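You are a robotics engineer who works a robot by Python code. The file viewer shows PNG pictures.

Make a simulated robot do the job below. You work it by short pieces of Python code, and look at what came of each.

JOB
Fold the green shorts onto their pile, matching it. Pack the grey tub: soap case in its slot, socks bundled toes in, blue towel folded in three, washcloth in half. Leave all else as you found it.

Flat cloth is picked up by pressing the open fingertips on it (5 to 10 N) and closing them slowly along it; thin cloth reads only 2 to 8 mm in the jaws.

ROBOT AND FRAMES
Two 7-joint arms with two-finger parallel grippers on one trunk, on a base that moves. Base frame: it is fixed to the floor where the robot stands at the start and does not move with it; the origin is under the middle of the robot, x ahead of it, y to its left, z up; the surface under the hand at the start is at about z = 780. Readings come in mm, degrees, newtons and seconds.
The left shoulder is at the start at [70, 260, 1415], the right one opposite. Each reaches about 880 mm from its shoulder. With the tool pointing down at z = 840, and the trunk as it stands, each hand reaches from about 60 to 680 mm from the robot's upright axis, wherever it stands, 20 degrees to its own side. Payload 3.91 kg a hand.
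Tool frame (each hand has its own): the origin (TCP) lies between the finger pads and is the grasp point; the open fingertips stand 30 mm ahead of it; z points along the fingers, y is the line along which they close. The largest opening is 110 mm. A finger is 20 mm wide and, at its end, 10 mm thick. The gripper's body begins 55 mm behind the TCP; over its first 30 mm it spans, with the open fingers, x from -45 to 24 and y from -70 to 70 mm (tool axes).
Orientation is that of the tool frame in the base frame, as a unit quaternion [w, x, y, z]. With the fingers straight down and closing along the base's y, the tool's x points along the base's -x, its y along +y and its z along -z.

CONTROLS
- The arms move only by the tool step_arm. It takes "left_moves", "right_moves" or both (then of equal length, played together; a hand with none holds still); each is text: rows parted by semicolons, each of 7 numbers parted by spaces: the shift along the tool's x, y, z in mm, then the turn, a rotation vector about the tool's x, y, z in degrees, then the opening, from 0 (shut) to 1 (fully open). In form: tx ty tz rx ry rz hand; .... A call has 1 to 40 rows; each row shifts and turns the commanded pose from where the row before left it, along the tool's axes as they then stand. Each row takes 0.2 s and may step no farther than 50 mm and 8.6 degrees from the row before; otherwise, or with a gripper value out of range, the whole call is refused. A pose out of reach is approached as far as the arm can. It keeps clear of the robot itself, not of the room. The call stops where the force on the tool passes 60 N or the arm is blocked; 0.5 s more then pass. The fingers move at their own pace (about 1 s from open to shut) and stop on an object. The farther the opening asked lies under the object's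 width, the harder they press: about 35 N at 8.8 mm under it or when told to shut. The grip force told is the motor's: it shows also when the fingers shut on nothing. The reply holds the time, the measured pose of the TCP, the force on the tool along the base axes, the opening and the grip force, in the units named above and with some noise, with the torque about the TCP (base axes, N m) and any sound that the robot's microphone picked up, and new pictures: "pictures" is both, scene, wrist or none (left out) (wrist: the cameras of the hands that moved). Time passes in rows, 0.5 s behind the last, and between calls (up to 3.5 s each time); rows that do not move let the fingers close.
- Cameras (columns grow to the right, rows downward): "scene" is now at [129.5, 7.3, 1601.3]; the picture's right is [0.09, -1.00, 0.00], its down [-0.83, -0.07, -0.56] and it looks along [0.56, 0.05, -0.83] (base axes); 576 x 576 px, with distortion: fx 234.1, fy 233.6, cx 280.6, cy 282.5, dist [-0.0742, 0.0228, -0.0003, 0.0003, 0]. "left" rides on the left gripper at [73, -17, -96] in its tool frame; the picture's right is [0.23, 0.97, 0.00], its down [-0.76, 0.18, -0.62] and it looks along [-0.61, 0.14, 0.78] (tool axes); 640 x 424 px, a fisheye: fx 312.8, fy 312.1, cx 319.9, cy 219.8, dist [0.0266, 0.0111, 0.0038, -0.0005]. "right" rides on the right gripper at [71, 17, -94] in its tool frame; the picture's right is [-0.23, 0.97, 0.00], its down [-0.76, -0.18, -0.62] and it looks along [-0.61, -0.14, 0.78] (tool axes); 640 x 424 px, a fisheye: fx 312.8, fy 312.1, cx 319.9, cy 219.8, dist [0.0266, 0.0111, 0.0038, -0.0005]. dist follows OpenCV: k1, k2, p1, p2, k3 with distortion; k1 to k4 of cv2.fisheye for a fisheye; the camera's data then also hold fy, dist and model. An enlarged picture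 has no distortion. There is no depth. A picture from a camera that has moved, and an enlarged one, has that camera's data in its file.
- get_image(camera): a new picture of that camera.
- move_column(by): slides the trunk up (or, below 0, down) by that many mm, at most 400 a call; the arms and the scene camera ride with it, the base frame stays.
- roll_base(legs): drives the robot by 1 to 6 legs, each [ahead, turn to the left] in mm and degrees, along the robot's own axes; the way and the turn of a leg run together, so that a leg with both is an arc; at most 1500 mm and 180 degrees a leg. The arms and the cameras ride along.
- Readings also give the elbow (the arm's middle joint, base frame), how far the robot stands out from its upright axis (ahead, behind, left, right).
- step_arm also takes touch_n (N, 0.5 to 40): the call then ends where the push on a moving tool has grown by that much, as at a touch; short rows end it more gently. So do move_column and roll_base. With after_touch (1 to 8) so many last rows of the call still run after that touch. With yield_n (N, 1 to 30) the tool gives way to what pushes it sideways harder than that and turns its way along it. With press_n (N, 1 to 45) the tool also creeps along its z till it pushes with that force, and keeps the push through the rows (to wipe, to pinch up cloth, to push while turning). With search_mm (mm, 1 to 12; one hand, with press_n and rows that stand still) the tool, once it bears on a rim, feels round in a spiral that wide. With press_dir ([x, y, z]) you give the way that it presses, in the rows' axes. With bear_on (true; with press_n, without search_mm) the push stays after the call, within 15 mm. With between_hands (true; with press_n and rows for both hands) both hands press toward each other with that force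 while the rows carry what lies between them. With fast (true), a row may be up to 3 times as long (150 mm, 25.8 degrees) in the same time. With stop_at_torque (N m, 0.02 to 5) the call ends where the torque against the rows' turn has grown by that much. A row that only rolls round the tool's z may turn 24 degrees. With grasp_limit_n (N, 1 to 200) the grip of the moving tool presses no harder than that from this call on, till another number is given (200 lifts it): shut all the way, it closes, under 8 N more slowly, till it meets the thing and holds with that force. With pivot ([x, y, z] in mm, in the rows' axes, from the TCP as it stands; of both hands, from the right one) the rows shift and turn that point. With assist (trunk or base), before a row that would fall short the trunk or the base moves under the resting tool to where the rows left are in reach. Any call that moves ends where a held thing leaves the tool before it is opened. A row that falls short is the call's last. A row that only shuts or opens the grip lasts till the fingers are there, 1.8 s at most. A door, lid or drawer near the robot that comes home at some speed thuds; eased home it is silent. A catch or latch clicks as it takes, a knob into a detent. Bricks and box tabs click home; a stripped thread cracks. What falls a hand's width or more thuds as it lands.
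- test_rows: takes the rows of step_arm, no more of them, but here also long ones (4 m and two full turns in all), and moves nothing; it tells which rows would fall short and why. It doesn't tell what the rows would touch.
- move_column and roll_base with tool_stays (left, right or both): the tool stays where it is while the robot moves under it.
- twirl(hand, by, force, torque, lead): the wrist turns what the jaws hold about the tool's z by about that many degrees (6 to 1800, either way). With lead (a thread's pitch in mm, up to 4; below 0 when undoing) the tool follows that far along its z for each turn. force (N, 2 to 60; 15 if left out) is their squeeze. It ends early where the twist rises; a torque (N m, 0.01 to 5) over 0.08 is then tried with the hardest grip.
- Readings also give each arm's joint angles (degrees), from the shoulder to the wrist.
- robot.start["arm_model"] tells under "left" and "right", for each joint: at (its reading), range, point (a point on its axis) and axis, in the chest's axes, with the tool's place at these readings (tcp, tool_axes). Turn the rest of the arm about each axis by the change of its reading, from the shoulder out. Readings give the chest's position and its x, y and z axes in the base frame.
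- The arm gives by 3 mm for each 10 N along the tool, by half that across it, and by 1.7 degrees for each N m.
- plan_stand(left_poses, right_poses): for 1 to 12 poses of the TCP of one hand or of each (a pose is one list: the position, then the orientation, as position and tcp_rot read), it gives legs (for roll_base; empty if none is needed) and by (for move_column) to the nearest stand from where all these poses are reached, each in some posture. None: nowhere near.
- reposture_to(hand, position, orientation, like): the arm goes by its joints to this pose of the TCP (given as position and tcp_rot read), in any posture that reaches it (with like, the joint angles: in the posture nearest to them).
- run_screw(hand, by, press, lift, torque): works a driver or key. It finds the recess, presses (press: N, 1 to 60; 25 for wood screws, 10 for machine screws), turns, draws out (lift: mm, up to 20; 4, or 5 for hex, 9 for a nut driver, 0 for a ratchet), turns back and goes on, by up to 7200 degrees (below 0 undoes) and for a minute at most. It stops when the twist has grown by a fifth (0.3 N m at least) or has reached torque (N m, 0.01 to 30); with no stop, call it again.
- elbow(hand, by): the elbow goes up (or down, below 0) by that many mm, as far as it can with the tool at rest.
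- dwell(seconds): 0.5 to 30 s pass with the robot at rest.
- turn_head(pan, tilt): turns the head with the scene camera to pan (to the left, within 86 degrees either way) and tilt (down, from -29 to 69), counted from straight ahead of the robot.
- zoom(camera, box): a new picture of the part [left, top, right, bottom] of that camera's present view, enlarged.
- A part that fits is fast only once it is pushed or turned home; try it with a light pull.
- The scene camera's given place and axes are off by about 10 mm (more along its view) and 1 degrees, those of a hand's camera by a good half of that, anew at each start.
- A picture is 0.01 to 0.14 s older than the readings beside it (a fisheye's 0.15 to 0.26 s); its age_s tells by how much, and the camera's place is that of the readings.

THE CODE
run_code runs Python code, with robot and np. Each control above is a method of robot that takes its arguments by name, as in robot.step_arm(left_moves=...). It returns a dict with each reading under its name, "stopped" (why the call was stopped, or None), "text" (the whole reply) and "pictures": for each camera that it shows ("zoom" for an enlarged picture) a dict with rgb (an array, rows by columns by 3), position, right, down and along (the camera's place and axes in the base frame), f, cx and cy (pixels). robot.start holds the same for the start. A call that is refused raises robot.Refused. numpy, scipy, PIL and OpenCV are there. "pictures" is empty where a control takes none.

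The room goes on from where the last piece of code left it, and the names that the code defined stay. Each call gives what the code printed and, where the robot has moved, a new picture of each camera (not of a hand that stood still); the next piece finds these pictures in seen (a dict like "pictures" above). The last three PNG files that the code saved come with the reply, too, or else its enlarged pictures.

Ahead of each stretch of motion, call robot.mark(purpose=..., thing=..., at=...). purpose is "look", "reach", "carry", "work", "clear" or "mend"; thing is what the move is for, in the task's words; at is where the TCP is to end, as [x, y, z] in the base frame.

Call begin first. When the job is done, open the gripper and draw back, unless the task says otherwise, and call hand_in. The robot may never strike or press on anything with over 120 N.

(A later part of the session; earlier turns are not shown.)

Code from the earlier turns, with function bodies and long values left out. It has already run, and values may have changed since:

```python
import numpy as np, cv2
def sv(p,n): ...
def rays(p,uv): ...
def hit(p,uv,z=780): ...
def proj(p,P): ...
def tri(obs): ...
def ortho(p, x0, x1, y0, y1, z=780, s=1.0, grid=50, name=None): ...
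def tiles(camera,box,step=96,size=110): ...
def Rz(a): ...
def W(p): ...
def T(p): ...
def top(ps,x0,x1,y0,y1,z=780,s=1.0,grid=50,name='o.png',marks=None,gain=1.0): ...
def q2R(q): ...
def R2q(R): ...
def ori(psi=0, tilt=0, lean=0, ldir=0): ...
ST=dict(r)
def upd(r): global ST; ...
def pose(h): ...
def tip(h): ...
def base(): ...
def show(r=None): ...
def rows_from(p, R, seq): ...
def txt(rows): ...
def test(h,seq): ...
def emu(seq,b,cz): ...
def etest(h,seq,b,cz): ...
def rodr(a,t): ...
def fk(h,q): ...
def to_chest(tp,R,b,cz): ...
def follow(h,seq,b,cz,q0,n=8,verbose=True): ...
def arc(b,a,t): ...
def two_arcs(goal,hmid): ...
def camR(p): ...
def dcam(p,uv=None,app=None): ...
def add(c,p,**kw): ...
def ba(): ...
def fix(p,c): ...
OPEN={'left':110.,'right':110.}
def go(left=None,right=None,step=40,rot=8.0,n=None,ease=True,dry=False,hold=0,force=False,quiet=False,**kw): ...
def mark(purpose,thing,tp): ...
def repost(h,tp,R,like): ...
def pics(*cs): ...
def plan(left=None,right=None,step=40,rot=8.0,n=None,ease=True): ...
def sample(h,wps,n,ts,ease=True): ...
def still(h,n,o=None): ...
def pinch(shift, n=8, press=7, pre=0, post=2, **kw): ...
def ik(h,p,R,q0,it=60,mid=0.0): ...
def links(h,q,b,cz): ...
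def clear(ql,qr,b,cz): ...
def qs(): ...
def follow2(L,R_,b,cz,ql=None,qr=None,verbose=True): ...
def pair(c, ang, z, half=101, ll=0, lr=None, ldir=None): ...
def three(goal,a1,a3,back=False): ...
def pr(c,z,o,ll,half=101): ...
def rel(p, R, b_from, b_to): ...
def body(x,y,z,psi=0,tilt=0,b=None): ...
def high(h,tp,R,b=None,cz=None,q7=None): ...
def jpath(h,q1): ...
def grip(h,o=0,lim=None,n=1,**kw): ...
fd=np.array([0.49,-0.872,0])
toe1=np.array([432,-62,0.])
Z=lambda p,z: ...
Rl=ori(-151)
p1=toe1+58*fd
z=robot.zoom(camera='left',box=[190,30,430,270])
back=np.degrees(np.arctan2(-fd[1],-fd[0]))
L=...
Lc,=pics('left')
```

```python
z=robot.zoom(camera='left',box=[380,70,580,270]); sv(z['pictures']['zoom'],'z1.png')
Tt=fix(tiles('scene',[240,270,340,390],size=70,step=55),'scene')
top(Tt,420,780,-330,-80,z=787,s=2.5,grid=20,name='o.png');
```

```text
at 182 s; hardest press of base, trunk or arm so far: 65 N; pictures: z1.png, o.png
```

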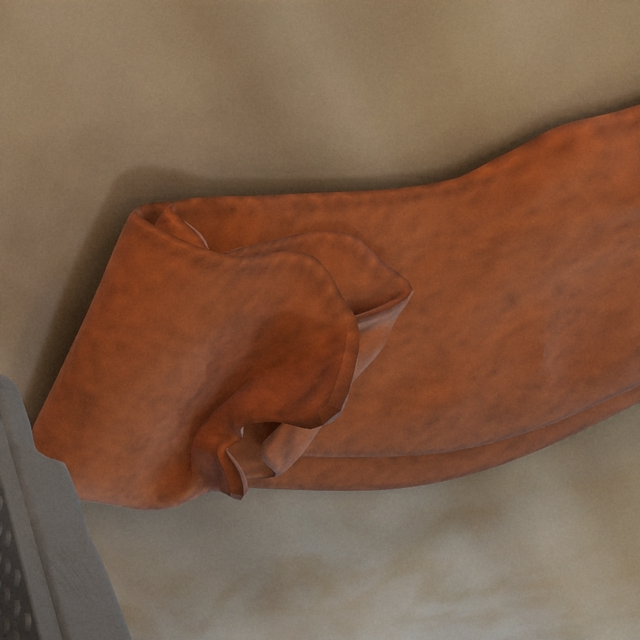

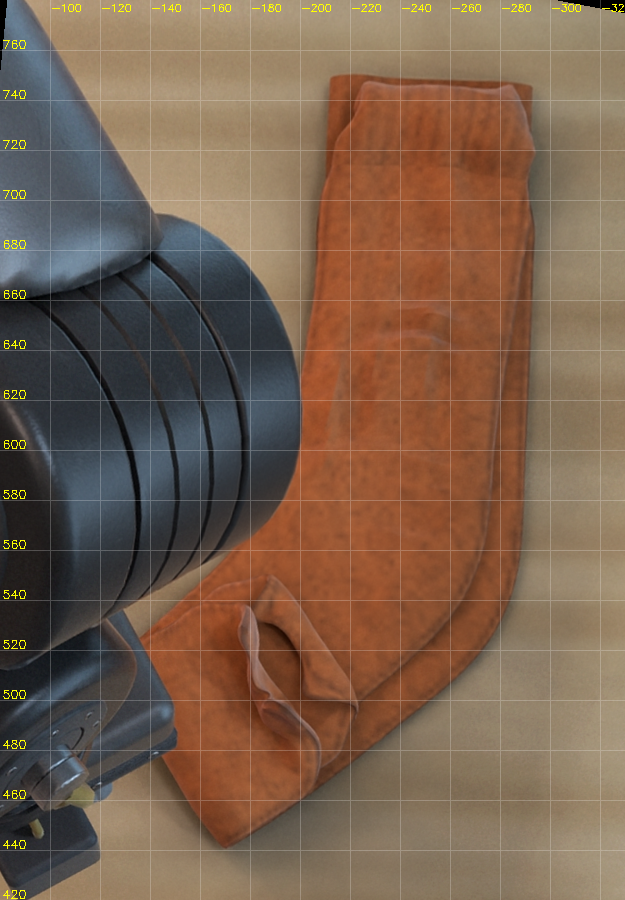

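```python
c1=np.array([477,-148.5,0]); f2=np.array([0.51,-0.86,0])
Rp=ori(-149,0,10,-59)
r=go(left=[(Z(c1+5*f2,822),ori(-150,0,6,-59),48),(Z(c1+16*f2,797),Rp,48)],step=15,quiet=True)
r=pinch({'left':17*f2},n=8,pre=7,press=8)
```

```text
left tip [ 494.4 -177.4  786.9] z [ 0.09 -0.15 -0.98] face -149 open 6.9 gf 30.2 F [-0.9  2.   8.1] elb [ 643.   12. 1161.] q [69, -4, -122, 110, -62, -38, 61]
right tip [ 750.1 -340.   859.7] z [ 0.  0. -1.] face 90 open 52.2 gf 0.0 F [-0.4  0.1  0.3] elb [ 583. -477. 1249.] q [82, 7, -112, 65, -66, 3, 49]
base [ 198.6 -117.3  -10.5] chest z 1310.1 t 187.8
  > left joints allow a turn about the tool's z of: [240.0, -120.0]
  > hardest press of base, trunk or arm so far: 65 N
  > stops so far: 3
at 188 s; hardest press of base, trunk or arm so far: 65 N; pictures: scene, left
```

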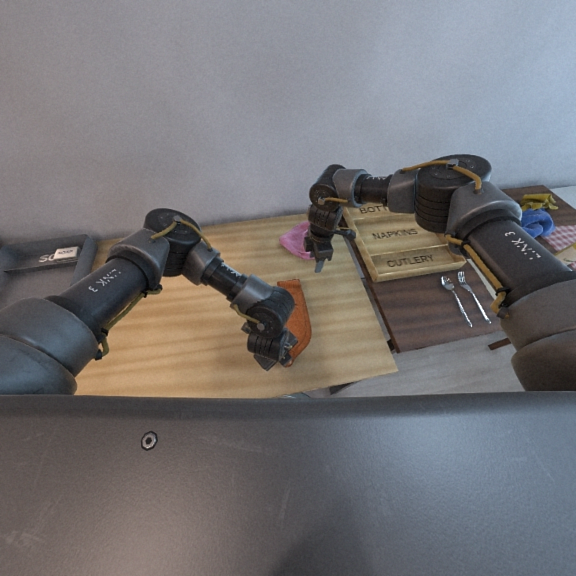

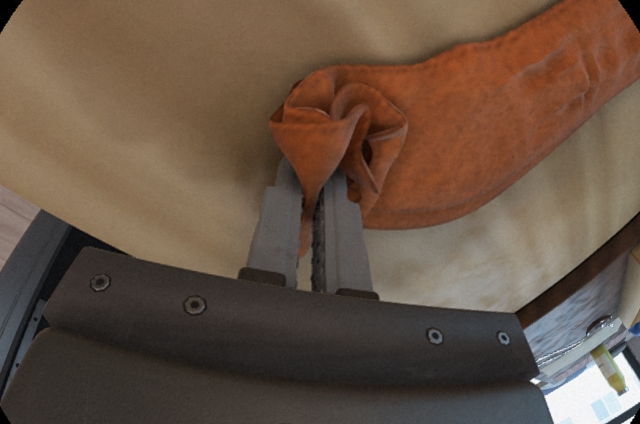

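```python
mark('work','socks',[582,-245,803])
L=[([505,-195,825],ori(-143,0,6,-59),0),([538,-232,840],ori(-118,0,4,180),0),([584,-246,808],ori(-92,0,15,180),0)]
follow2(L,[(tip('right'),pose('right')[1],0)]*3,base(),1310)
r=go(left=L,step=12,rot=6)
z=robot.zoom(camera='left',box=[190,30,430,270]); sv(z['pictures']['zoom'],'z1.png')
```

```text
[ 505 -195  825] [ 750. -340.  860.] err 0 0 clear 270 [  71   -6 -113  108  -73  -30   71] [  81    8 -109   65  -68    1   48]
   [ 538 -232  840] [ 750. -340.  860.] err 0 0 clear 198 [  76   -9 -110   92  -71  -11   84] [  81    8 -109   65  -68    1   48]
   [ 584 -246  808] [ 750. -340.  860.] err 0 0 clear 134 [  72  -10 -109   68  -69    4   87] [  81    8 -109   65  -68    1   48]
left tip [ 584.4 -247.4  805.1] z [-0.26  0.   -0.96] face -92 open 6.8 gf 29.6 F [-0.4 -0.1  0.5] elb [ 631.  -31. 1174.] q [70, -10, -105, 65, -72, 2, 83]
right tip [ 750.4 -340.3  859.5] z [-0.  0. -1.] face 90 open 52.2 gf 0.0 F [-0.3  0.1  0.1] elb [ 583. -477. 1249.] q [82, 7, -112, 65, -66, 3, 49]
base [ 198.6 -117.3  -10.6] chest z 1310.0 t 191.7
  > left joints allow a turn about the tool's z of: [280.0, -90.0]
  > hardest press of base, trunk or arm so far: 65 N
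  > stops so far: 3
at 192 s; hardest press of base, trunk or arm so far: 65 N; pictures: scene, left, z1.png
```

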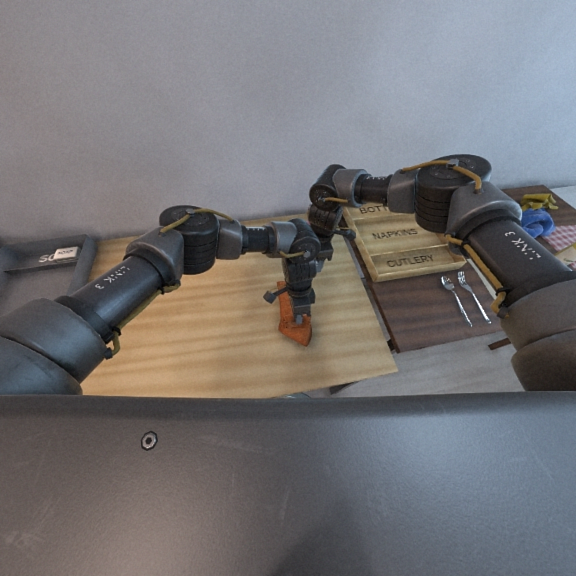

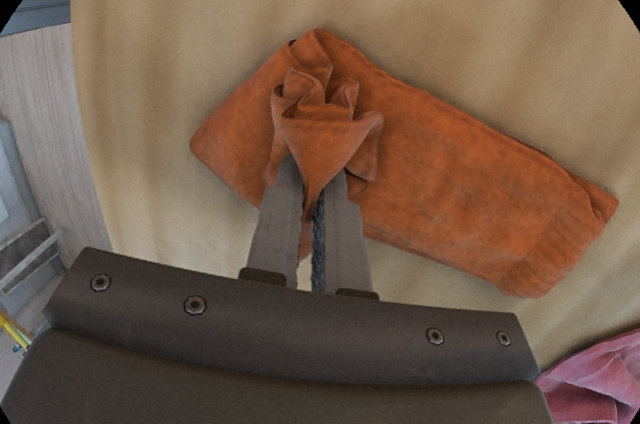

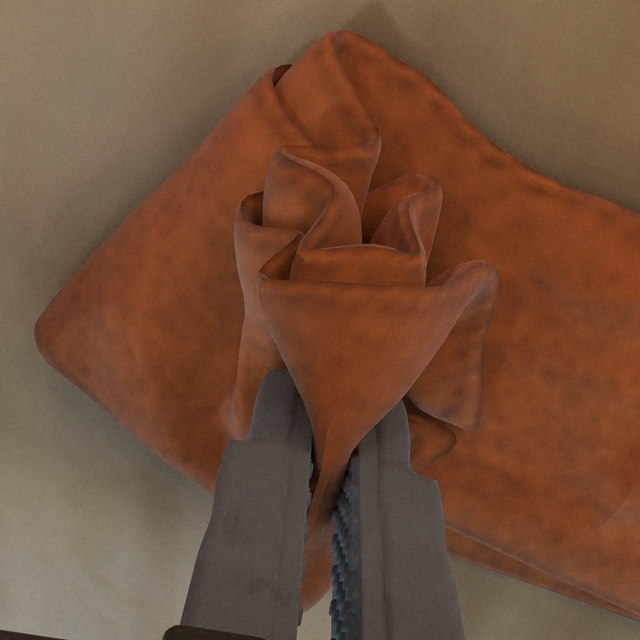

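```python
r=go(left=[([598,-247,808],ori(-92,0,15,180),36)],n=3,quiet=True)
r=go(left=[([626,-247,810],ori(-92,0,8,180),40),([615,-225,865],ori(-92),50),([580,-20,900],ori(-90),50)],step=22,rot=6)
Tt=fix(tiles('scene',[240,270,340,390],size=70,step=55),'scene')
top(Tt,460,790,-330,-130,z=790,s=3,grid=20,name='o.png');
z=robot.zoom(camera='right',box=[320,110,560,300]); sv(z['pictures']['zoom'],'z1.png')
```

```text
left tip [579.4 -19.8 900.6] z [-0.01  0.   -1.  ] face -90 open 51.0 gf 0.1 F [-0.  -0.2  0.1] elb [ 687.  167. 1286.] q [88, 21, -117, 128, -68, -18, 114]
right tip [ 750.6 -340.3  859.4] z [-0.  0. -1.] face 90 open 52.2 gf 0.1 F [-0.2  0.  -0.2] elb [ 583. -477. 1249.] q [82, 7, -112, 65, -66, 3, 49]
base [ 198.6 -117.3  -10.6] chest z 1309.5 t 198.0
  > left joints allow a turn about the tool's z of: [280.0, -50.0]
  > hardest press of base, trunk or arm so far: 65 N
  > stops so far: 3
at 198 s; hardest press of base, trunk or arm so far: 65 N; pictures: scene, left, o.png, z1.png
```

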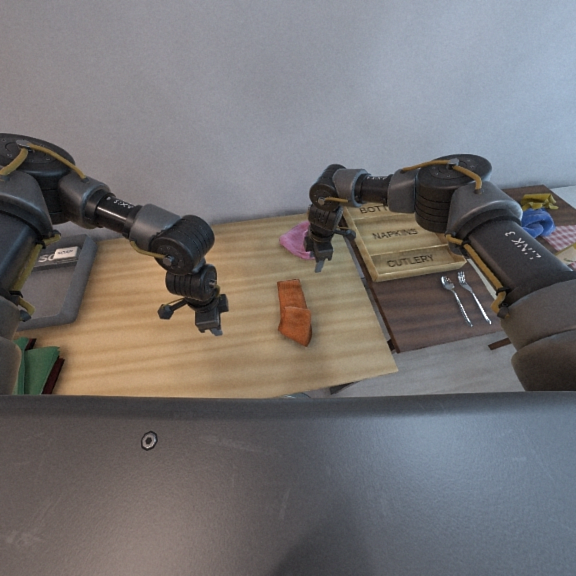

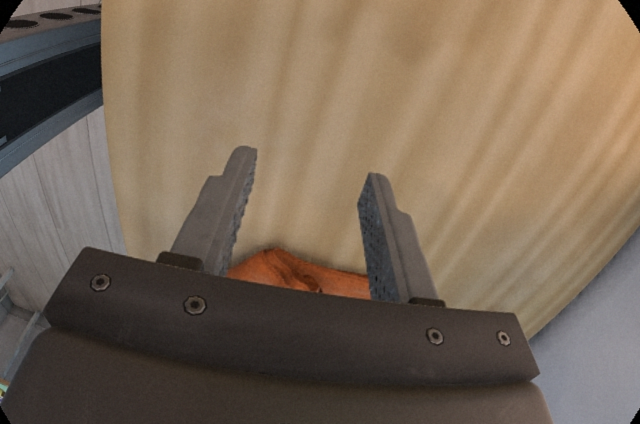

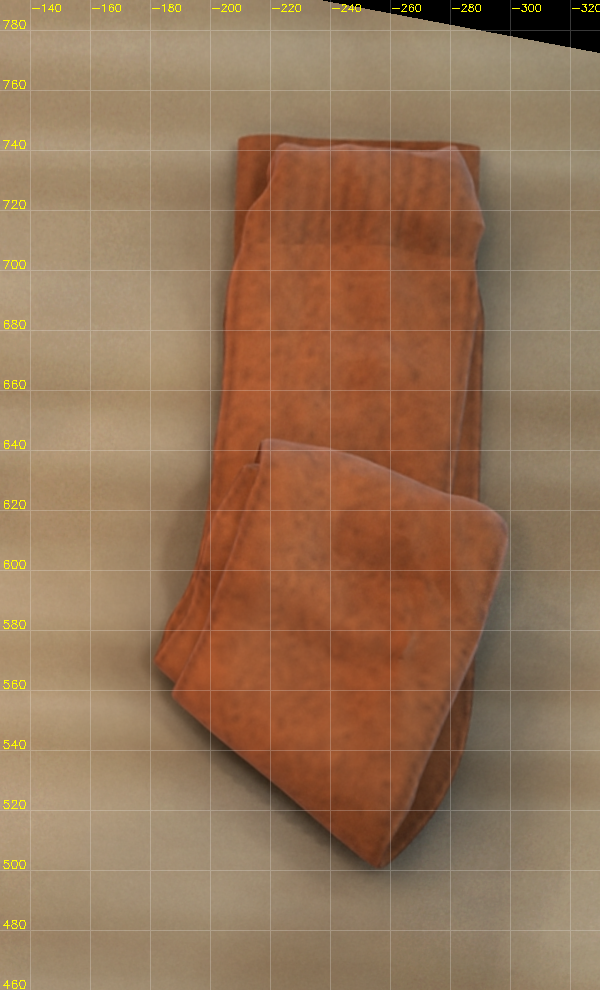

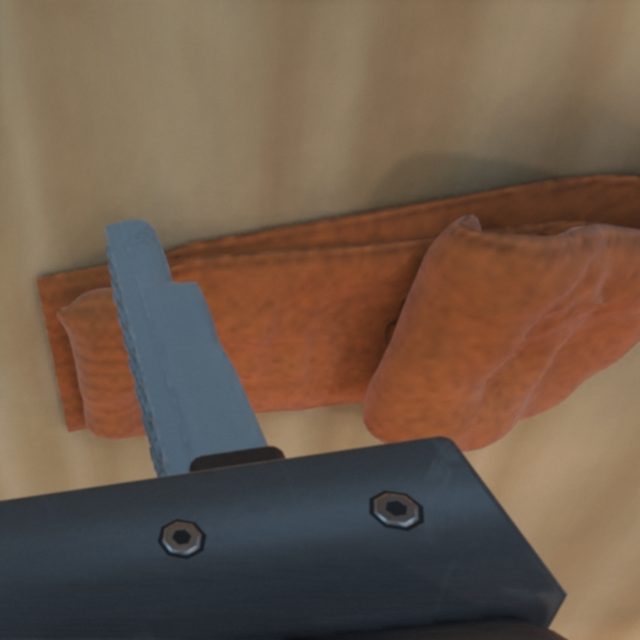

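```python
mark('reach','socks',[733,-250,786])
r=go(right=[([738,-270,825],ori(90,0,4,180),48),([733,-250,796],ori(90,0,7,180),48)],step=20,quiet=True)
mark('work','socks',[577,-241,815])
r=pinch({'right':[-18,0,0]},n=8,pre=7,press=8)
r=go(right=[([706,-250,822],ori(90,0,2,180))],step=12,quiet=True)
z=robot.zoom(camera='right',box=[200,30,440,270]); sv(z['pictures']['zoom'],'z1.png')
```

```text
left tip [579.  -19.9 901.1] z [-0.01  0.   -1.  ] face -90 open 51.0 gf 0.0 F [-0.  -0.1  0.2] elb [ 687.  167. 1286.] q [88, 21, -117, 128, -68, -18, 114]
right tip [ 713.2 -249.5  782.7] z [-0.12 -0.   -0.99] face 90 open 8.4 gf 8.5 F [ 2.1 -0.1  7.9] elb [ 576. -369. 1185.] q [72, -9, -115, 45, -67, 8, 47]
base [ 198.6 -117.3  -10.6] chest z 1309.5 t 203.7
  > right joints allow a turn about the tool's z of: [150.0, -240.0]
  > hardest press of base, trunk or arm so far: 65 N
  > stops so far: 3
at 205 s; hardest press of base, trunk or arm so far: 65 N; pictures: scene, right, z1.png
```

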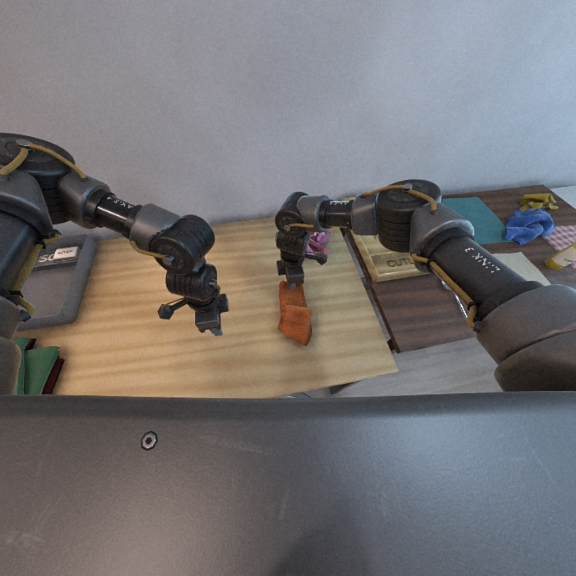

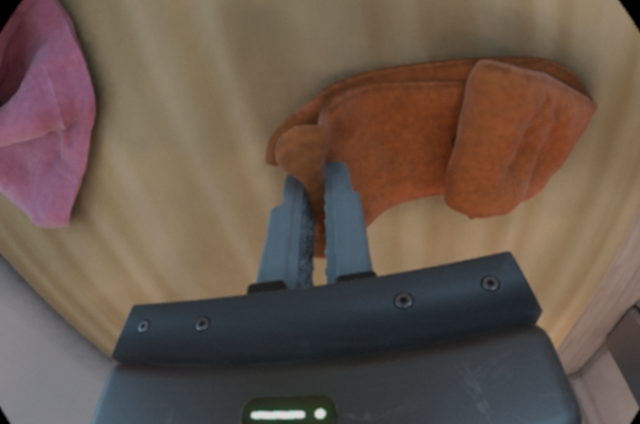

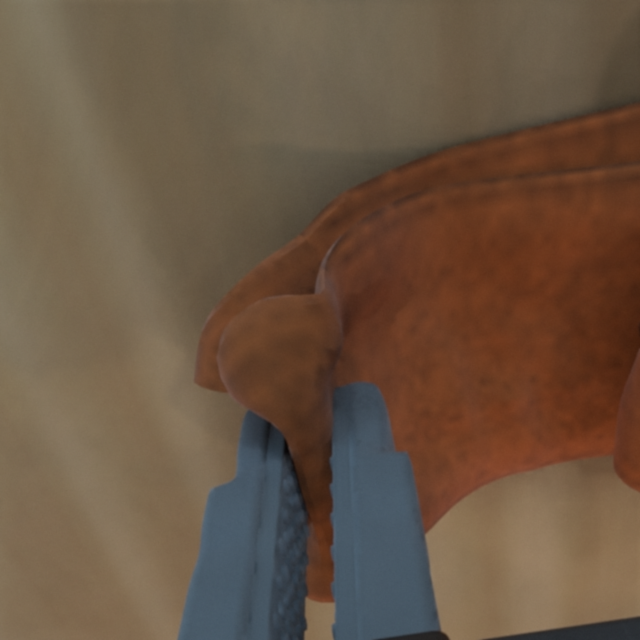

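```python
print(ST['right_opening'],ST['right_gripper_force'])
R_=[([640,-248,852],ori(85,0,10,0),0),([578,-240,815],ori(78,0,28,-12),0)]
follow2([(tip('left'),pose('left')[1],0)]*2,R_,base(),1310)
r=go(right=R_,step=14,rot=6)
r=go(right=[([565,-237,818],ori(78,0,28,-12),36)],n=3,quiet=True)
r=go(right=[([535,-231,818],ori(78,0,22,-12),40),([530,-260,870],ori(70,0,10,-12),60)],step=20,rot=6)
Tt=fix(tiles('scene',[240,270,340,390],size=70,step=55),'scene')
top(Tt,460,720,-330,-130,z=795,s=3,grid=20,name='o.png');
z=robot.zoom(camera='right',box=[100,30,400,300]); sv(z['pictures']['zoom'],'z1.png')
```

```text
8.2 8.2
   [579. -20. 901.] [ 640 -248  852] err 0 0 clear 228 [  85   22 -113  128  -73  -18  115] [  79    7 -110  100  -69  -25   87]
   [579. -20. 901.] [ 578 -240  815] err 0 0 clear 181 [  85   22 -113  128  -73  -18  115] [  73   -8 -127  110  -82  -50  131]
left tip [579.2 -19.7 900.9] z [-0.01  0.   -1.  ] face -90 open 51.0 gf 0.0 F [0.  0.  0.2] elb [ 688.  167. 1286.] q [89, 21, -117, 128, -68, -18, 115]
right tip [ 577.7 -239.3  815. ] z [ 0.46 -0.09 -0.88] face 78 open 7.9 gf 6.6 F [0.8 0.2 0.8] elb [ 581. -362. 1202.] q [76, -11, -131, 110, -78, -49, 132]
base [ 198.6 -117.3  -10.6] chest z 1309.0 t 208.4
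  > right joints allow a turn about the tool's z of: [40.0, -310.0]
  > hardest press of base, trunk or arm so far: 65 N
  > stops so far: 3
left tip [579.3 -20.  901. ] z [-0.01  0.   -1.  ] face -90 open 51.0 gf 0.1 F [-0.1 -0.1  0.2] elb [ 687.  167. 1286.] q [88, 21, -117, 128, -68, -18, 114]
right tip [ 530.2 -260.2  870.7] z [ 0.17 -0.04 -0.99] face 70 open 60.7 gf 0.1 F [-0.1 -0.3 -0.1] elb [ 591. -436. 1257.] q [84, 1, -121, 123, -72, -29, 132]
base [ 198.6 -117.3  -10.6] chest z 1310.0 t 211.4
  > right joints allow a turn about the tool's z of: [40.0, -300.0]
  > hardest press of base, trunk or arm so far: 65 N
  > stops so far: 3
at 211 s; hardest press of base, trunk or arm so far: 65 N; pictures: scene, right, o.png, z1.png
```

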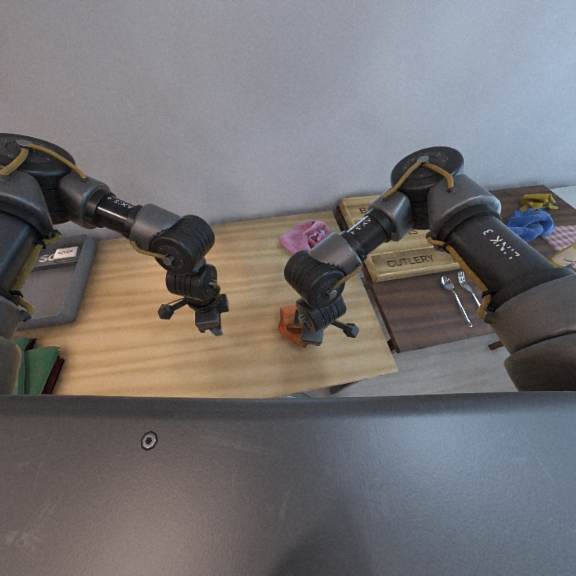

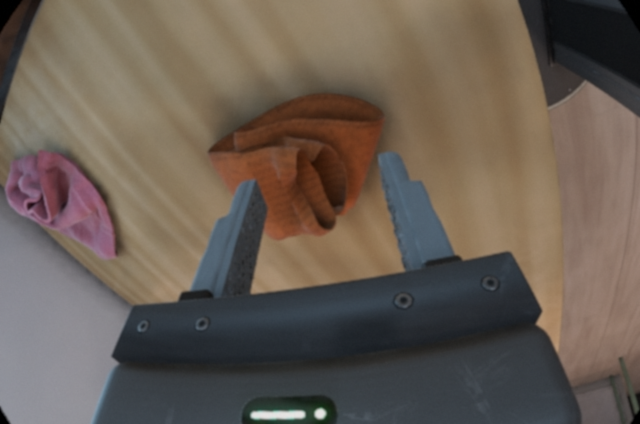

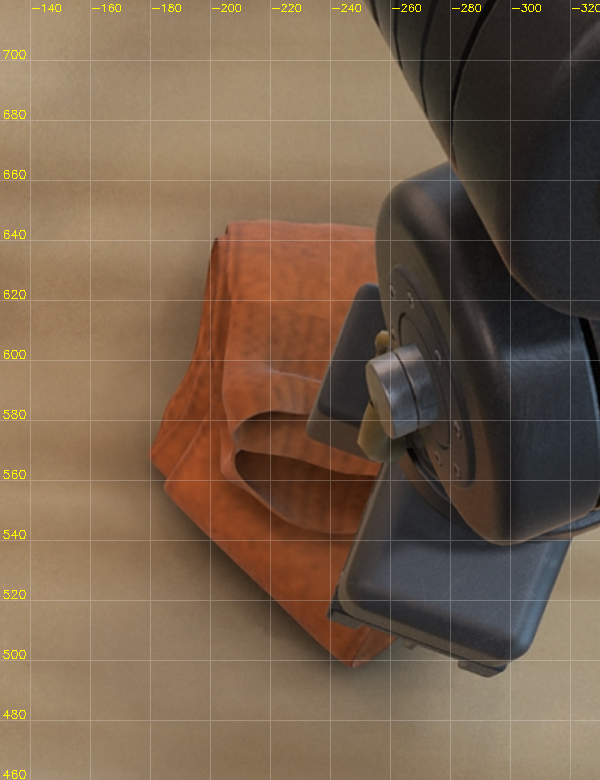

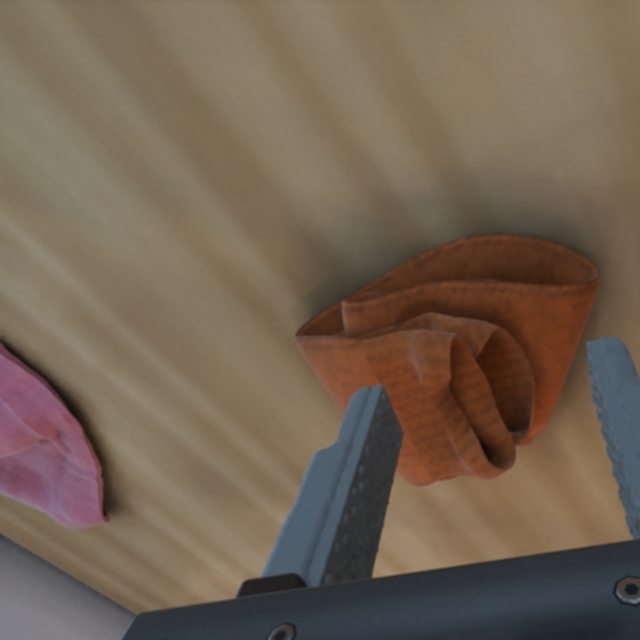

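```python
mark('reach','socks',[588,-243,783])
pkR=body(400,-330,980,70,5)
L=[([590,-90,890],ori(-135),90),([588,-241,850],ori(-183),110)]
R_=[([535,-400,930],ori(65,5),60),(pkR[0],pkR[1],60)]
follow2(L,R_,base(),1310)
r=go(left=L,right=R_,step=35)
Lc,=pics('left')
top([Lc],460,720,-330,-130,z=790,s=3,grid=20,name='o1.png',marks=[tip('left')]);
z=robot.zoom(camera='left',box=[200,30,440,270]); sv(z['pictures']['zoom'],'z1.png')
```

```text
[590 -90 890] [ 535 -400  930] err 0 0 clear 322 [  85   12 -112  118  -72  -15   70] [  89   37 -110  131  -70  -16  105]
   [ 588 -241  850] [ 531. -515.  980.] err 0 0 clear 287 [  79  -10 -111   87  -71  -10   15] [  98   57 -110  129  -72   -5   91]
left tip [ 588.  -241.4  850.1] z [ 0.01 -0.   -1.  ] face -183 open 110.0 gf 0.1 F [0.  0.1 0.1] elb [ 649.  -46. 1262.] q [85, -12, -120, 89, -61, -5, 19]
right tip [ 530.4 -514.9  979. ] z [ 0.05  0.08 -1.  ] face 59 open 60.7 gf 0.2 F [ 0.   0.  -0.1] elb [ 396. -721. 1353.] q [104, 55, -120, 130, -66, -6, 92]
base [ 198.6 -117.3  -10.6] chest z 1310.3 t 214.9
  > left joints allow a turn about the tool's z of: [200.0, -160.0]
  > right joints allow a turn about the tool's z of: [80.0, -260.0]
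  > hardest press of base, trunk or arm so far: 65 N
  > stops so far: 3
at 215 s; hardest press of base, trunk or arm so far: 65 N; pictures: scene, right, left, o1.png, z1.png
```

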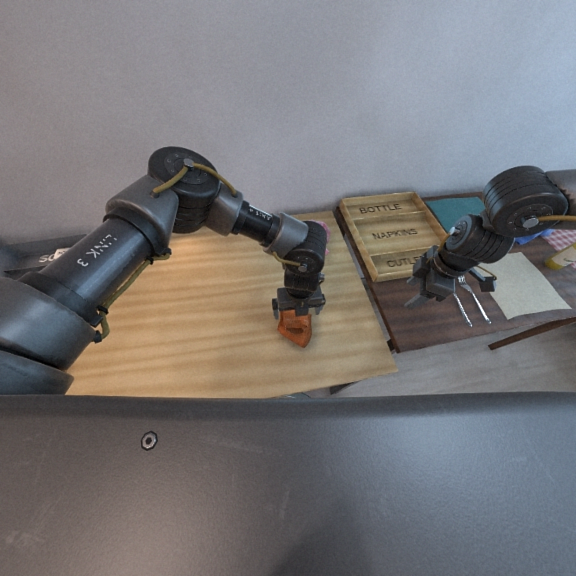

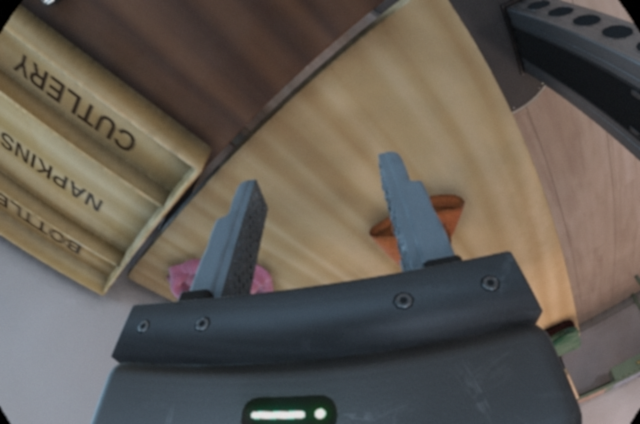

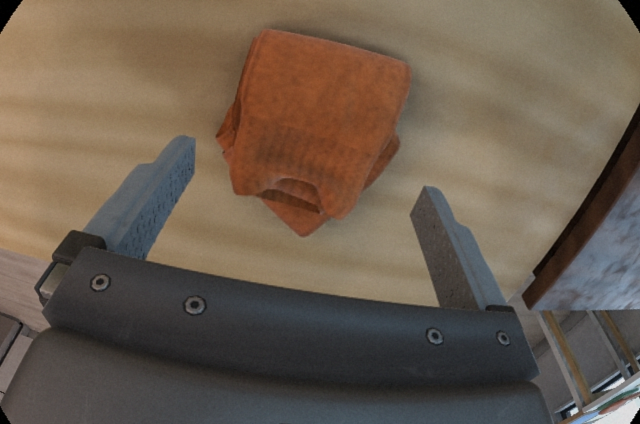

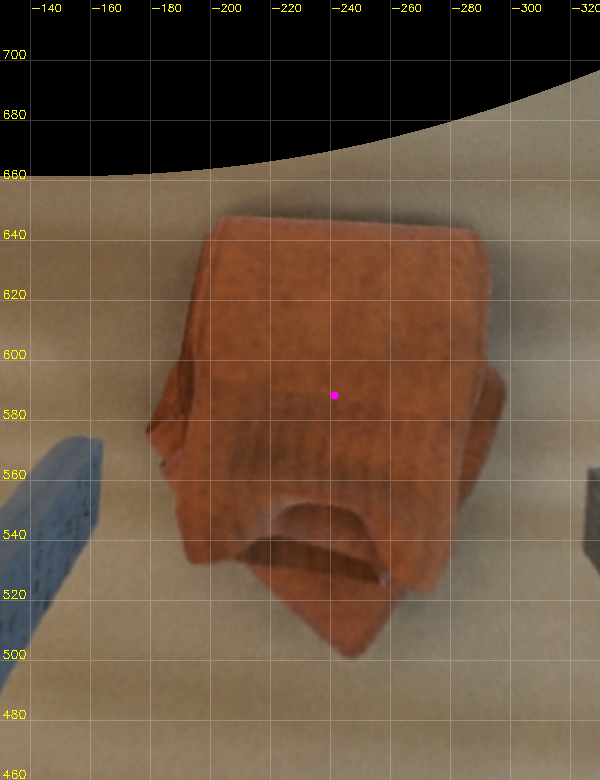

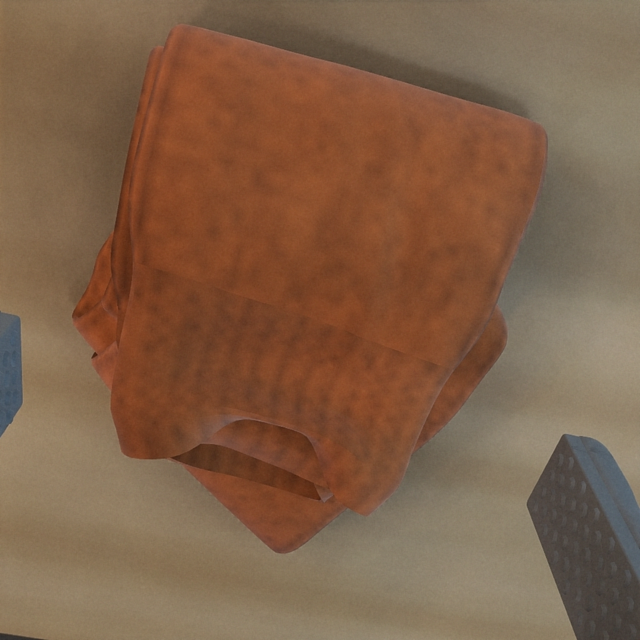

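```python
r=go(left=[([597,-241,815],ori(-183),110),([597,-241,781],ori(-183),110)],step=14)
r=grip('left',30,lim=10,n=8)
z=robot.zoom(camera='left',box=[180,40,460,320]); sv(z['pictures']['zoom'],'z1.png')
```

```text
left tip [ 597.4 -240.4  781.6] z [-0.  0. -1.] face -183 open 110.0 gf 0.0 F [-0.2  0.1  0.3] elb [ 633.  -42. 1194.] q [74, -12, -119, 76, -61, -9, 7]
right tip [ 530.1 -516.   978.7] z [ 0.05  0.08 -1.  ] face 59 open 60.7 gf 0.0 F [-0.  -0.2  0. ] elb [ 395. -722. 1353.] q [104, 55, -120, 130, -66, -5, 91]
base [ 198.6 -117.3  -10.6] chest z 1310.0 t 216.7
  > left joints allow a turn about the tool's z of: [190.0, -180.0]
  > hardest press of base, trunk or arm so far: 65 N
  > stops so far: 3
STOPPED: stopped in row 8 (left hand): the held thing left the tool; the commanded pose is now the measured one
left tip [ 597.1 -240.7  781.1] z [-0.01  0.01 -1.  ] face -183 open 29.9 gf 2.9 F [-0.4  0.2  0.7] elb [ 633.  -42. 1193.] q [74, -12, -119, 76, -62, -9, 7]
right tip [ 530.1 -515.9  978.8] z [ 0.05  0.08 -1.  ] face 59 open 60.7 gf 0.1 F [ 0.1 -0.3 -0.1] elb [ 395. -722. 1353.] q [104, 55, -120, 130, -66, -5, 91]
base [ 198.6 -117.3  -10.6] chest z 1310.0 t 223.5
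  > left joints allow a turn about the tool's z of: [190.0, -180.0]
  > hardest press of base, trunk or arm so far: 65 N
  > stops so far: 3
  > stopped in row 8 (left hand): the held thing left the tool; the commanded pose is now the measured one
at 224 s; hardest press of base, trunk or arm so far: 65 N; pictures: scene, left, z1.png
```

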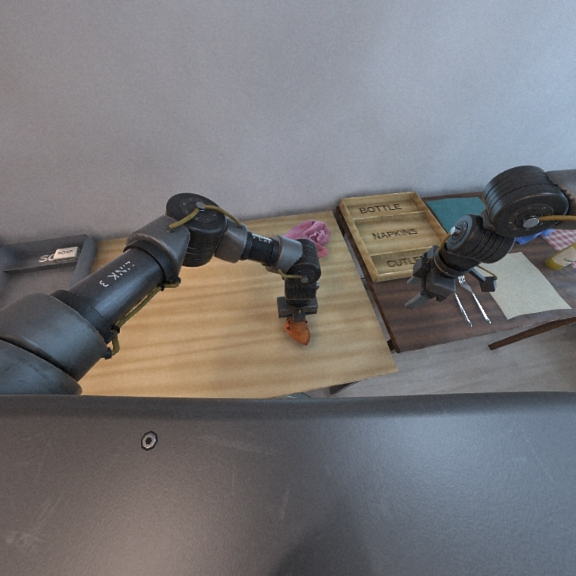

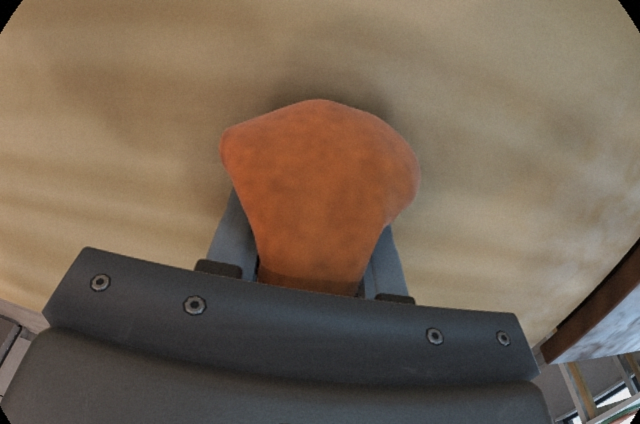

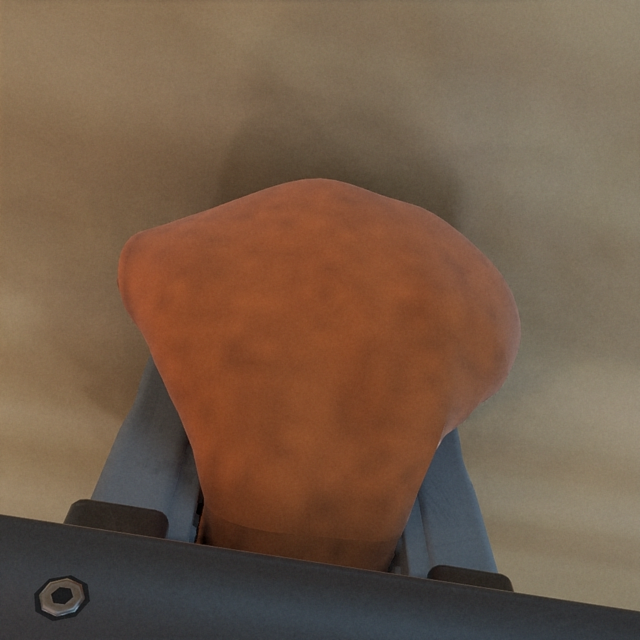

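```python
mark('carry','socks',[778,565,785])
OPEN['left']=30
r=go(left=[([597,-241,781],None,22),([597,-241,800],None,22),([600,-235,880],None,22)],step=15)
z=robot.zoom(camera='right',box=[330,130,530,290]); sv(z['pictures']['zoom'],'z1.png')
z=robot.zoom(camera='scene',box=[250,280,350,380]); sv(z['pictures']['zoom'],'z2.png')
```

```text
left tip [ 600.  -235.1  880.2] z [-0.01  0.01 -1.  ] face -183 open 24.1 gf 6.6 F [-0.1 -0.3 -0.1] elb [ 657.  -26. 1259.] q [84, -8, -111, 90, -70, -6, 16]
right tip [ 530.2 -515.9  978.8] z [ 0.05  0.08 -1.  ] face 59 open 60.7 gf 0.1 F [ 0.  -0.4  0. ] elb [ 395. -722. 1353.] q [104, 55, -120, 130, -66, -5, 91]
base [ 198.6 -117.3  -10.6] chest z 1310.0 t 226.5
  > left joints allow a turn about the tool's z of: [200.0, -160.0]
  > hardest press of base, trunk or arm so far: 65 N
  > stops so far: 3
at 227 s; hardest press of base, trunk or arm so far: 65 N; pictures: scene, left, z1.png, z2.png
```

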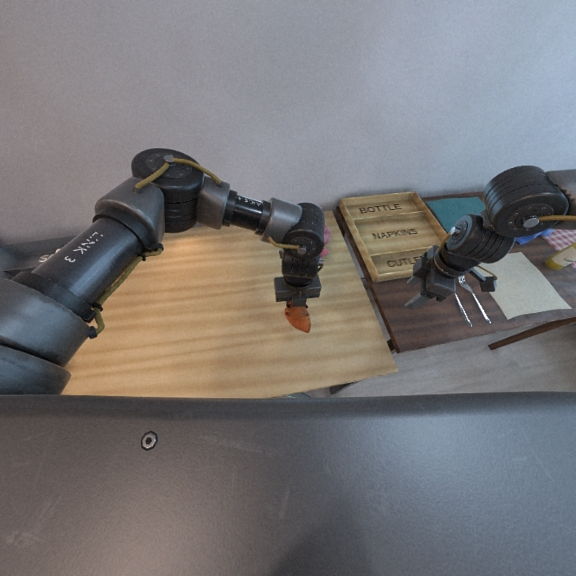

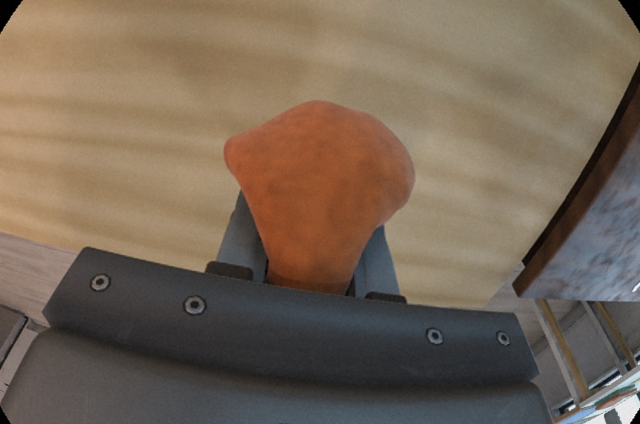

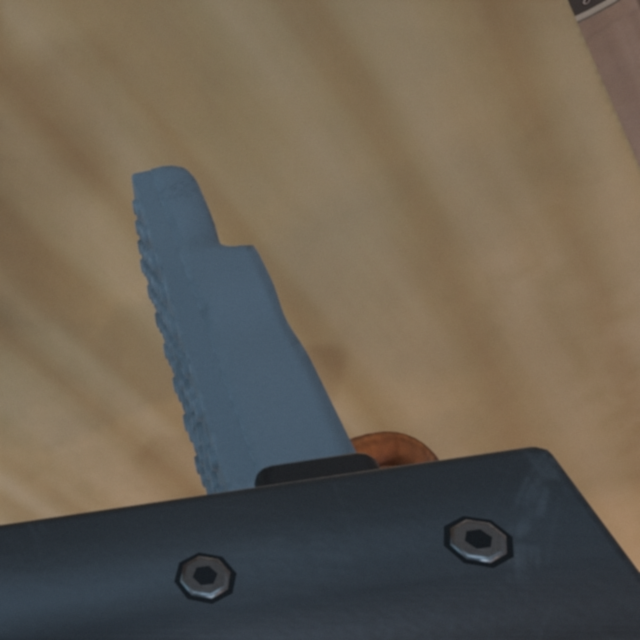

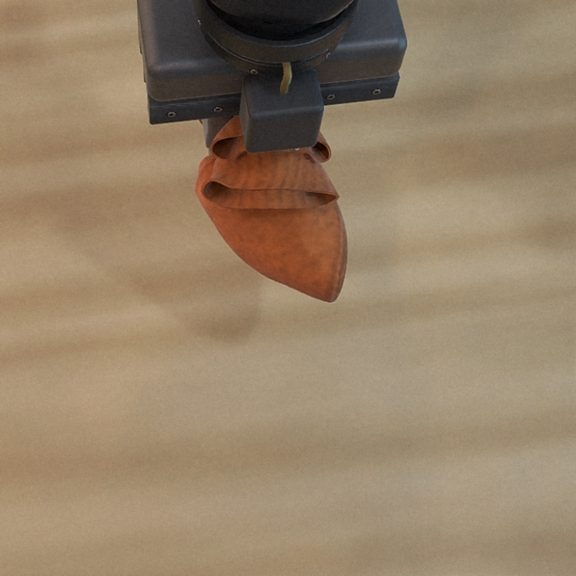

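```python
bT=(280,50,20)
ph,Rh=rel([776,598,900],ori(-90),base(),bT)
follow('left',[(ph,Rh,0)],base(),1310,qs()[0]); 
legs=three(bT,40,30); print(legs)
r=go(left=[(ph,Rh)],step=40)
r=upd(robot.roll_base(legs=legs)); show(r)
Lc,=pics('left')
top([Lc],690,1000,440,850,z=781,s=1.6,grid=20,name='o1.png',marks=[tip('left')]);
```

```text
left [904. 102. 900.] err 0 q [  84   22 -110   44  -70   12    4] elbow [ 689.  175. 1265.]
[[40, 86.55684323756687], [130.21884645227794, 0], [30, -55.95684323756687]]
left tip [904.4 102.7 899.3] z [ 0.  0. -1.] face -121 open 23.5 gf 5.0 F [-0.2 -0.1 -0.3] elb [ 686.  169. 1271.] q [86, 22, -116, 44, -67, 17, 7]
right tip [ 530.2 -515.5  978.9] z [ 0.05  0.08 -1.  ] face 59 open 60.7 gf 0.0 F [-0.2 -0.1 -0.3] elb [ 395. -722. 1353.] q [104, 55, -120, 130, -66, -6, 91]
base [ 198.6 -117.3  -10.6] chest z 1310.5 t 233.9
  > left joints allow a turn about the tool's z of: [200.0, -190.0]
  > hardest press of base, trunk or arm so far: 65 N
  > stops so far: 3
left tip [778.9 594.5 899.7] z [ 0. -0. -1.] face -91 open 23.1 gf 3.0 F [-0.1 -0.2  0.1] elb [ 556.  544. 1271.] q [86, 22, -116, 44, -67, 17, 6]
right tip [ 764.1 -128.   979.2] z [ 0.    0.09 -1.  ] face 89 open 60.7 gf 0.0 F [-0.2 -0.1  0.1] elb [ 751. -374. 1353.] q [104, 55, -120, 130, -66, -5, 91]
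base [279.4  43.4  19.7] chest z 1310.5 t 245.6
  > hardest press of base, trunk or arm so far: 65 N
  > stops so far: 3
at 246 s; hardest press of base, trunk or arm so far: 65 N; pictures: scene, right, left, o1.png
```

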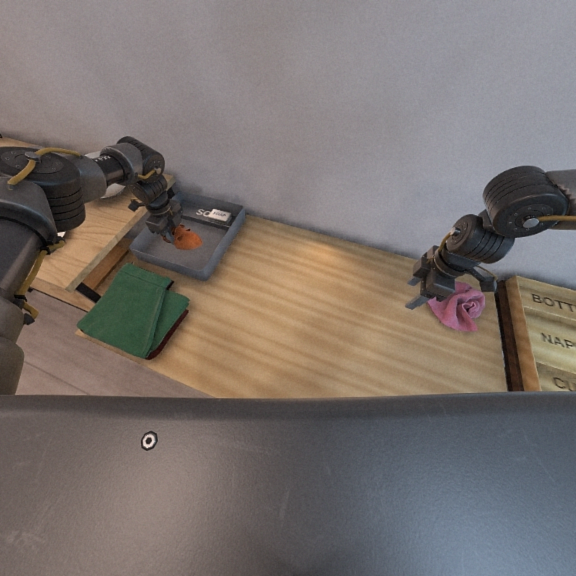

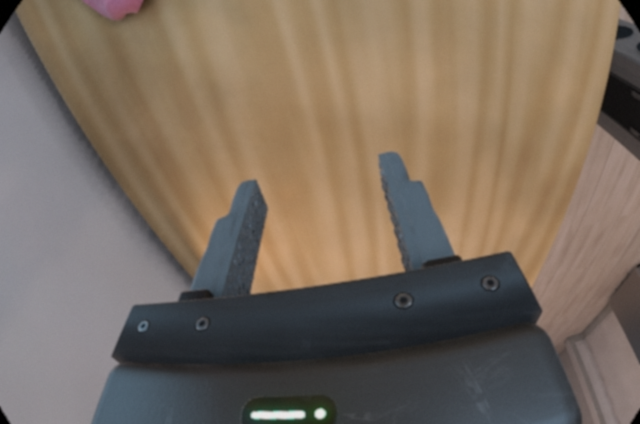

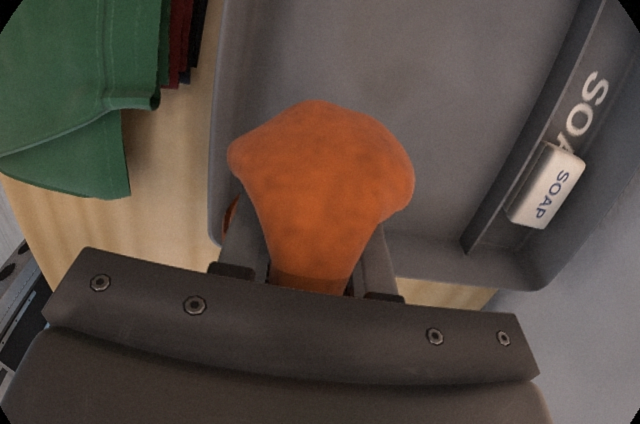

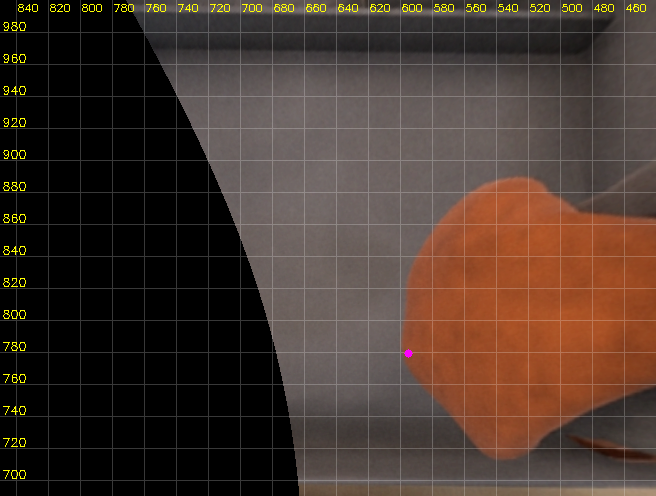

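```python
r=go(left=[([783,600,830],ori(-90)),([783,600,787],ori(-90))],step=20,quiet=True)
mark('clear','socks',[740,520,930])
r=go(left=[([784,600,787],ori(-90),66)],n=4,grasp_limit_n=200,quiet=True)
r=go(left=[([784,600,880],ori(-90),66),([700,480,960],ori(-70),66)],step=30)
z=robot.zoom(camera='scene',box=[125,180,255,310]); sv(z['pictures']['zoom'],'z2.png')
z=robot.zoom(camera='left',box=[250,0,570,200]); sv(z['pictures']['zoom'],'z1.png')
```

```text
left tip [700.7 480.7 958.6] z [-0.    0.01 -1.  ] face -70 open 65.5 gf 0.0 F [-0.  -0.1  0.2] elb [ 510.  595. 1333.] q [96, 32, -113, 94, -70, 3, 62]
right tip [ 764.6 -128.7  978.8] z [ 0.    0.09 -1.  ] face 89 open 60.7 gf 0.0 F [ 0.1 -0.2 -0.1] elb [ 751. -374. 1353.] q [104, 55, -119, 130, -66, -5, 91]
base [279.4  43.4  19.7] chest z 1309.9 t 251.7
  > left joints allow a turn about the tool's z of: [240.0, -110.0]
  > hardest press of base, trunk or arm so far: 65 N
  > stops so far: 3
at 252 s; hardest press of base, trunk or arm so far: 65 N; pictures: scene, left, z2.png, z1.png
```

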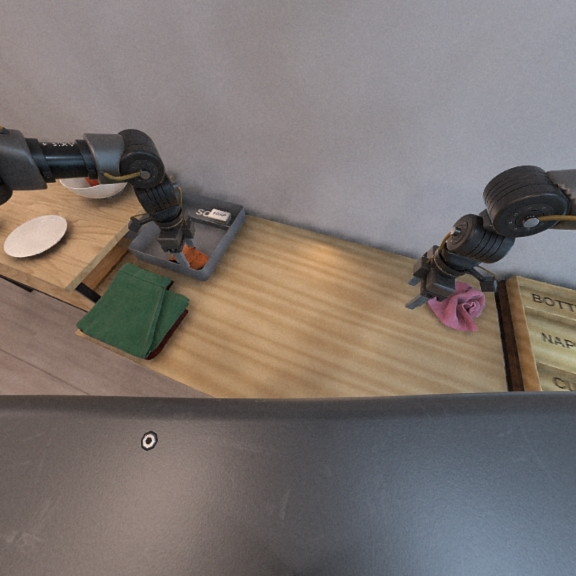

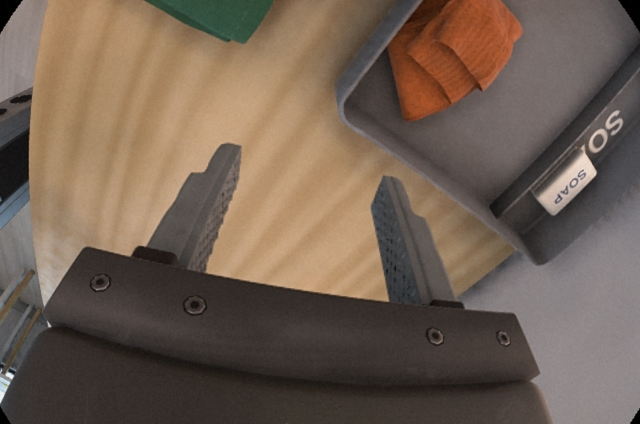

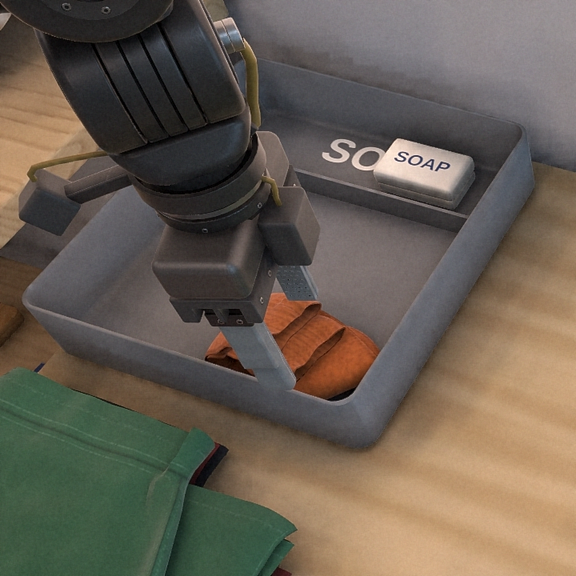

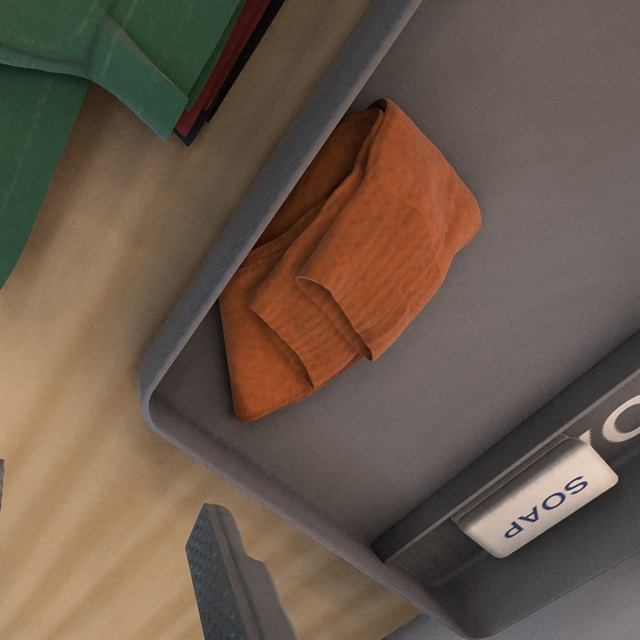

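```python
mark('reach','blue towel',[800,-1300,800])
r=upd(robot.move_column(by=110))
r=upd(robot.roll_base(legs=[[-380,-109]])); show(r)
```

```text
left tip [ 275.1 -310.4 1068.5] z [ 0.01 -0.   -1.  ] face -180 open 65.5 gf 0.0 F [-0.2  0.   0.5] elb [ 447. -171. 1443.] q [96, 32, -113, 94, -70, 3, 61]
right tip [-320.1 -165.1 1089.4] z [ 0.08 -0.03 -1.  ] face -20 open 60.7 gf 0.0 F [ 0.3  0.  -0.3] elb [-547.  -70. 1463.] q [104, 55, -119, 130, -66, -6, 91]
base [ 11.5 235.4 -90.1] chest z 1421.6 t 259.1
  > hardest press of base, trunk or arm so far: 65 N
  > stops so far: 3
  > cut short: leg 1
at 259 s; hardest press of base, trunk or arm so far: 65 N; pictures: scene, right, left
```

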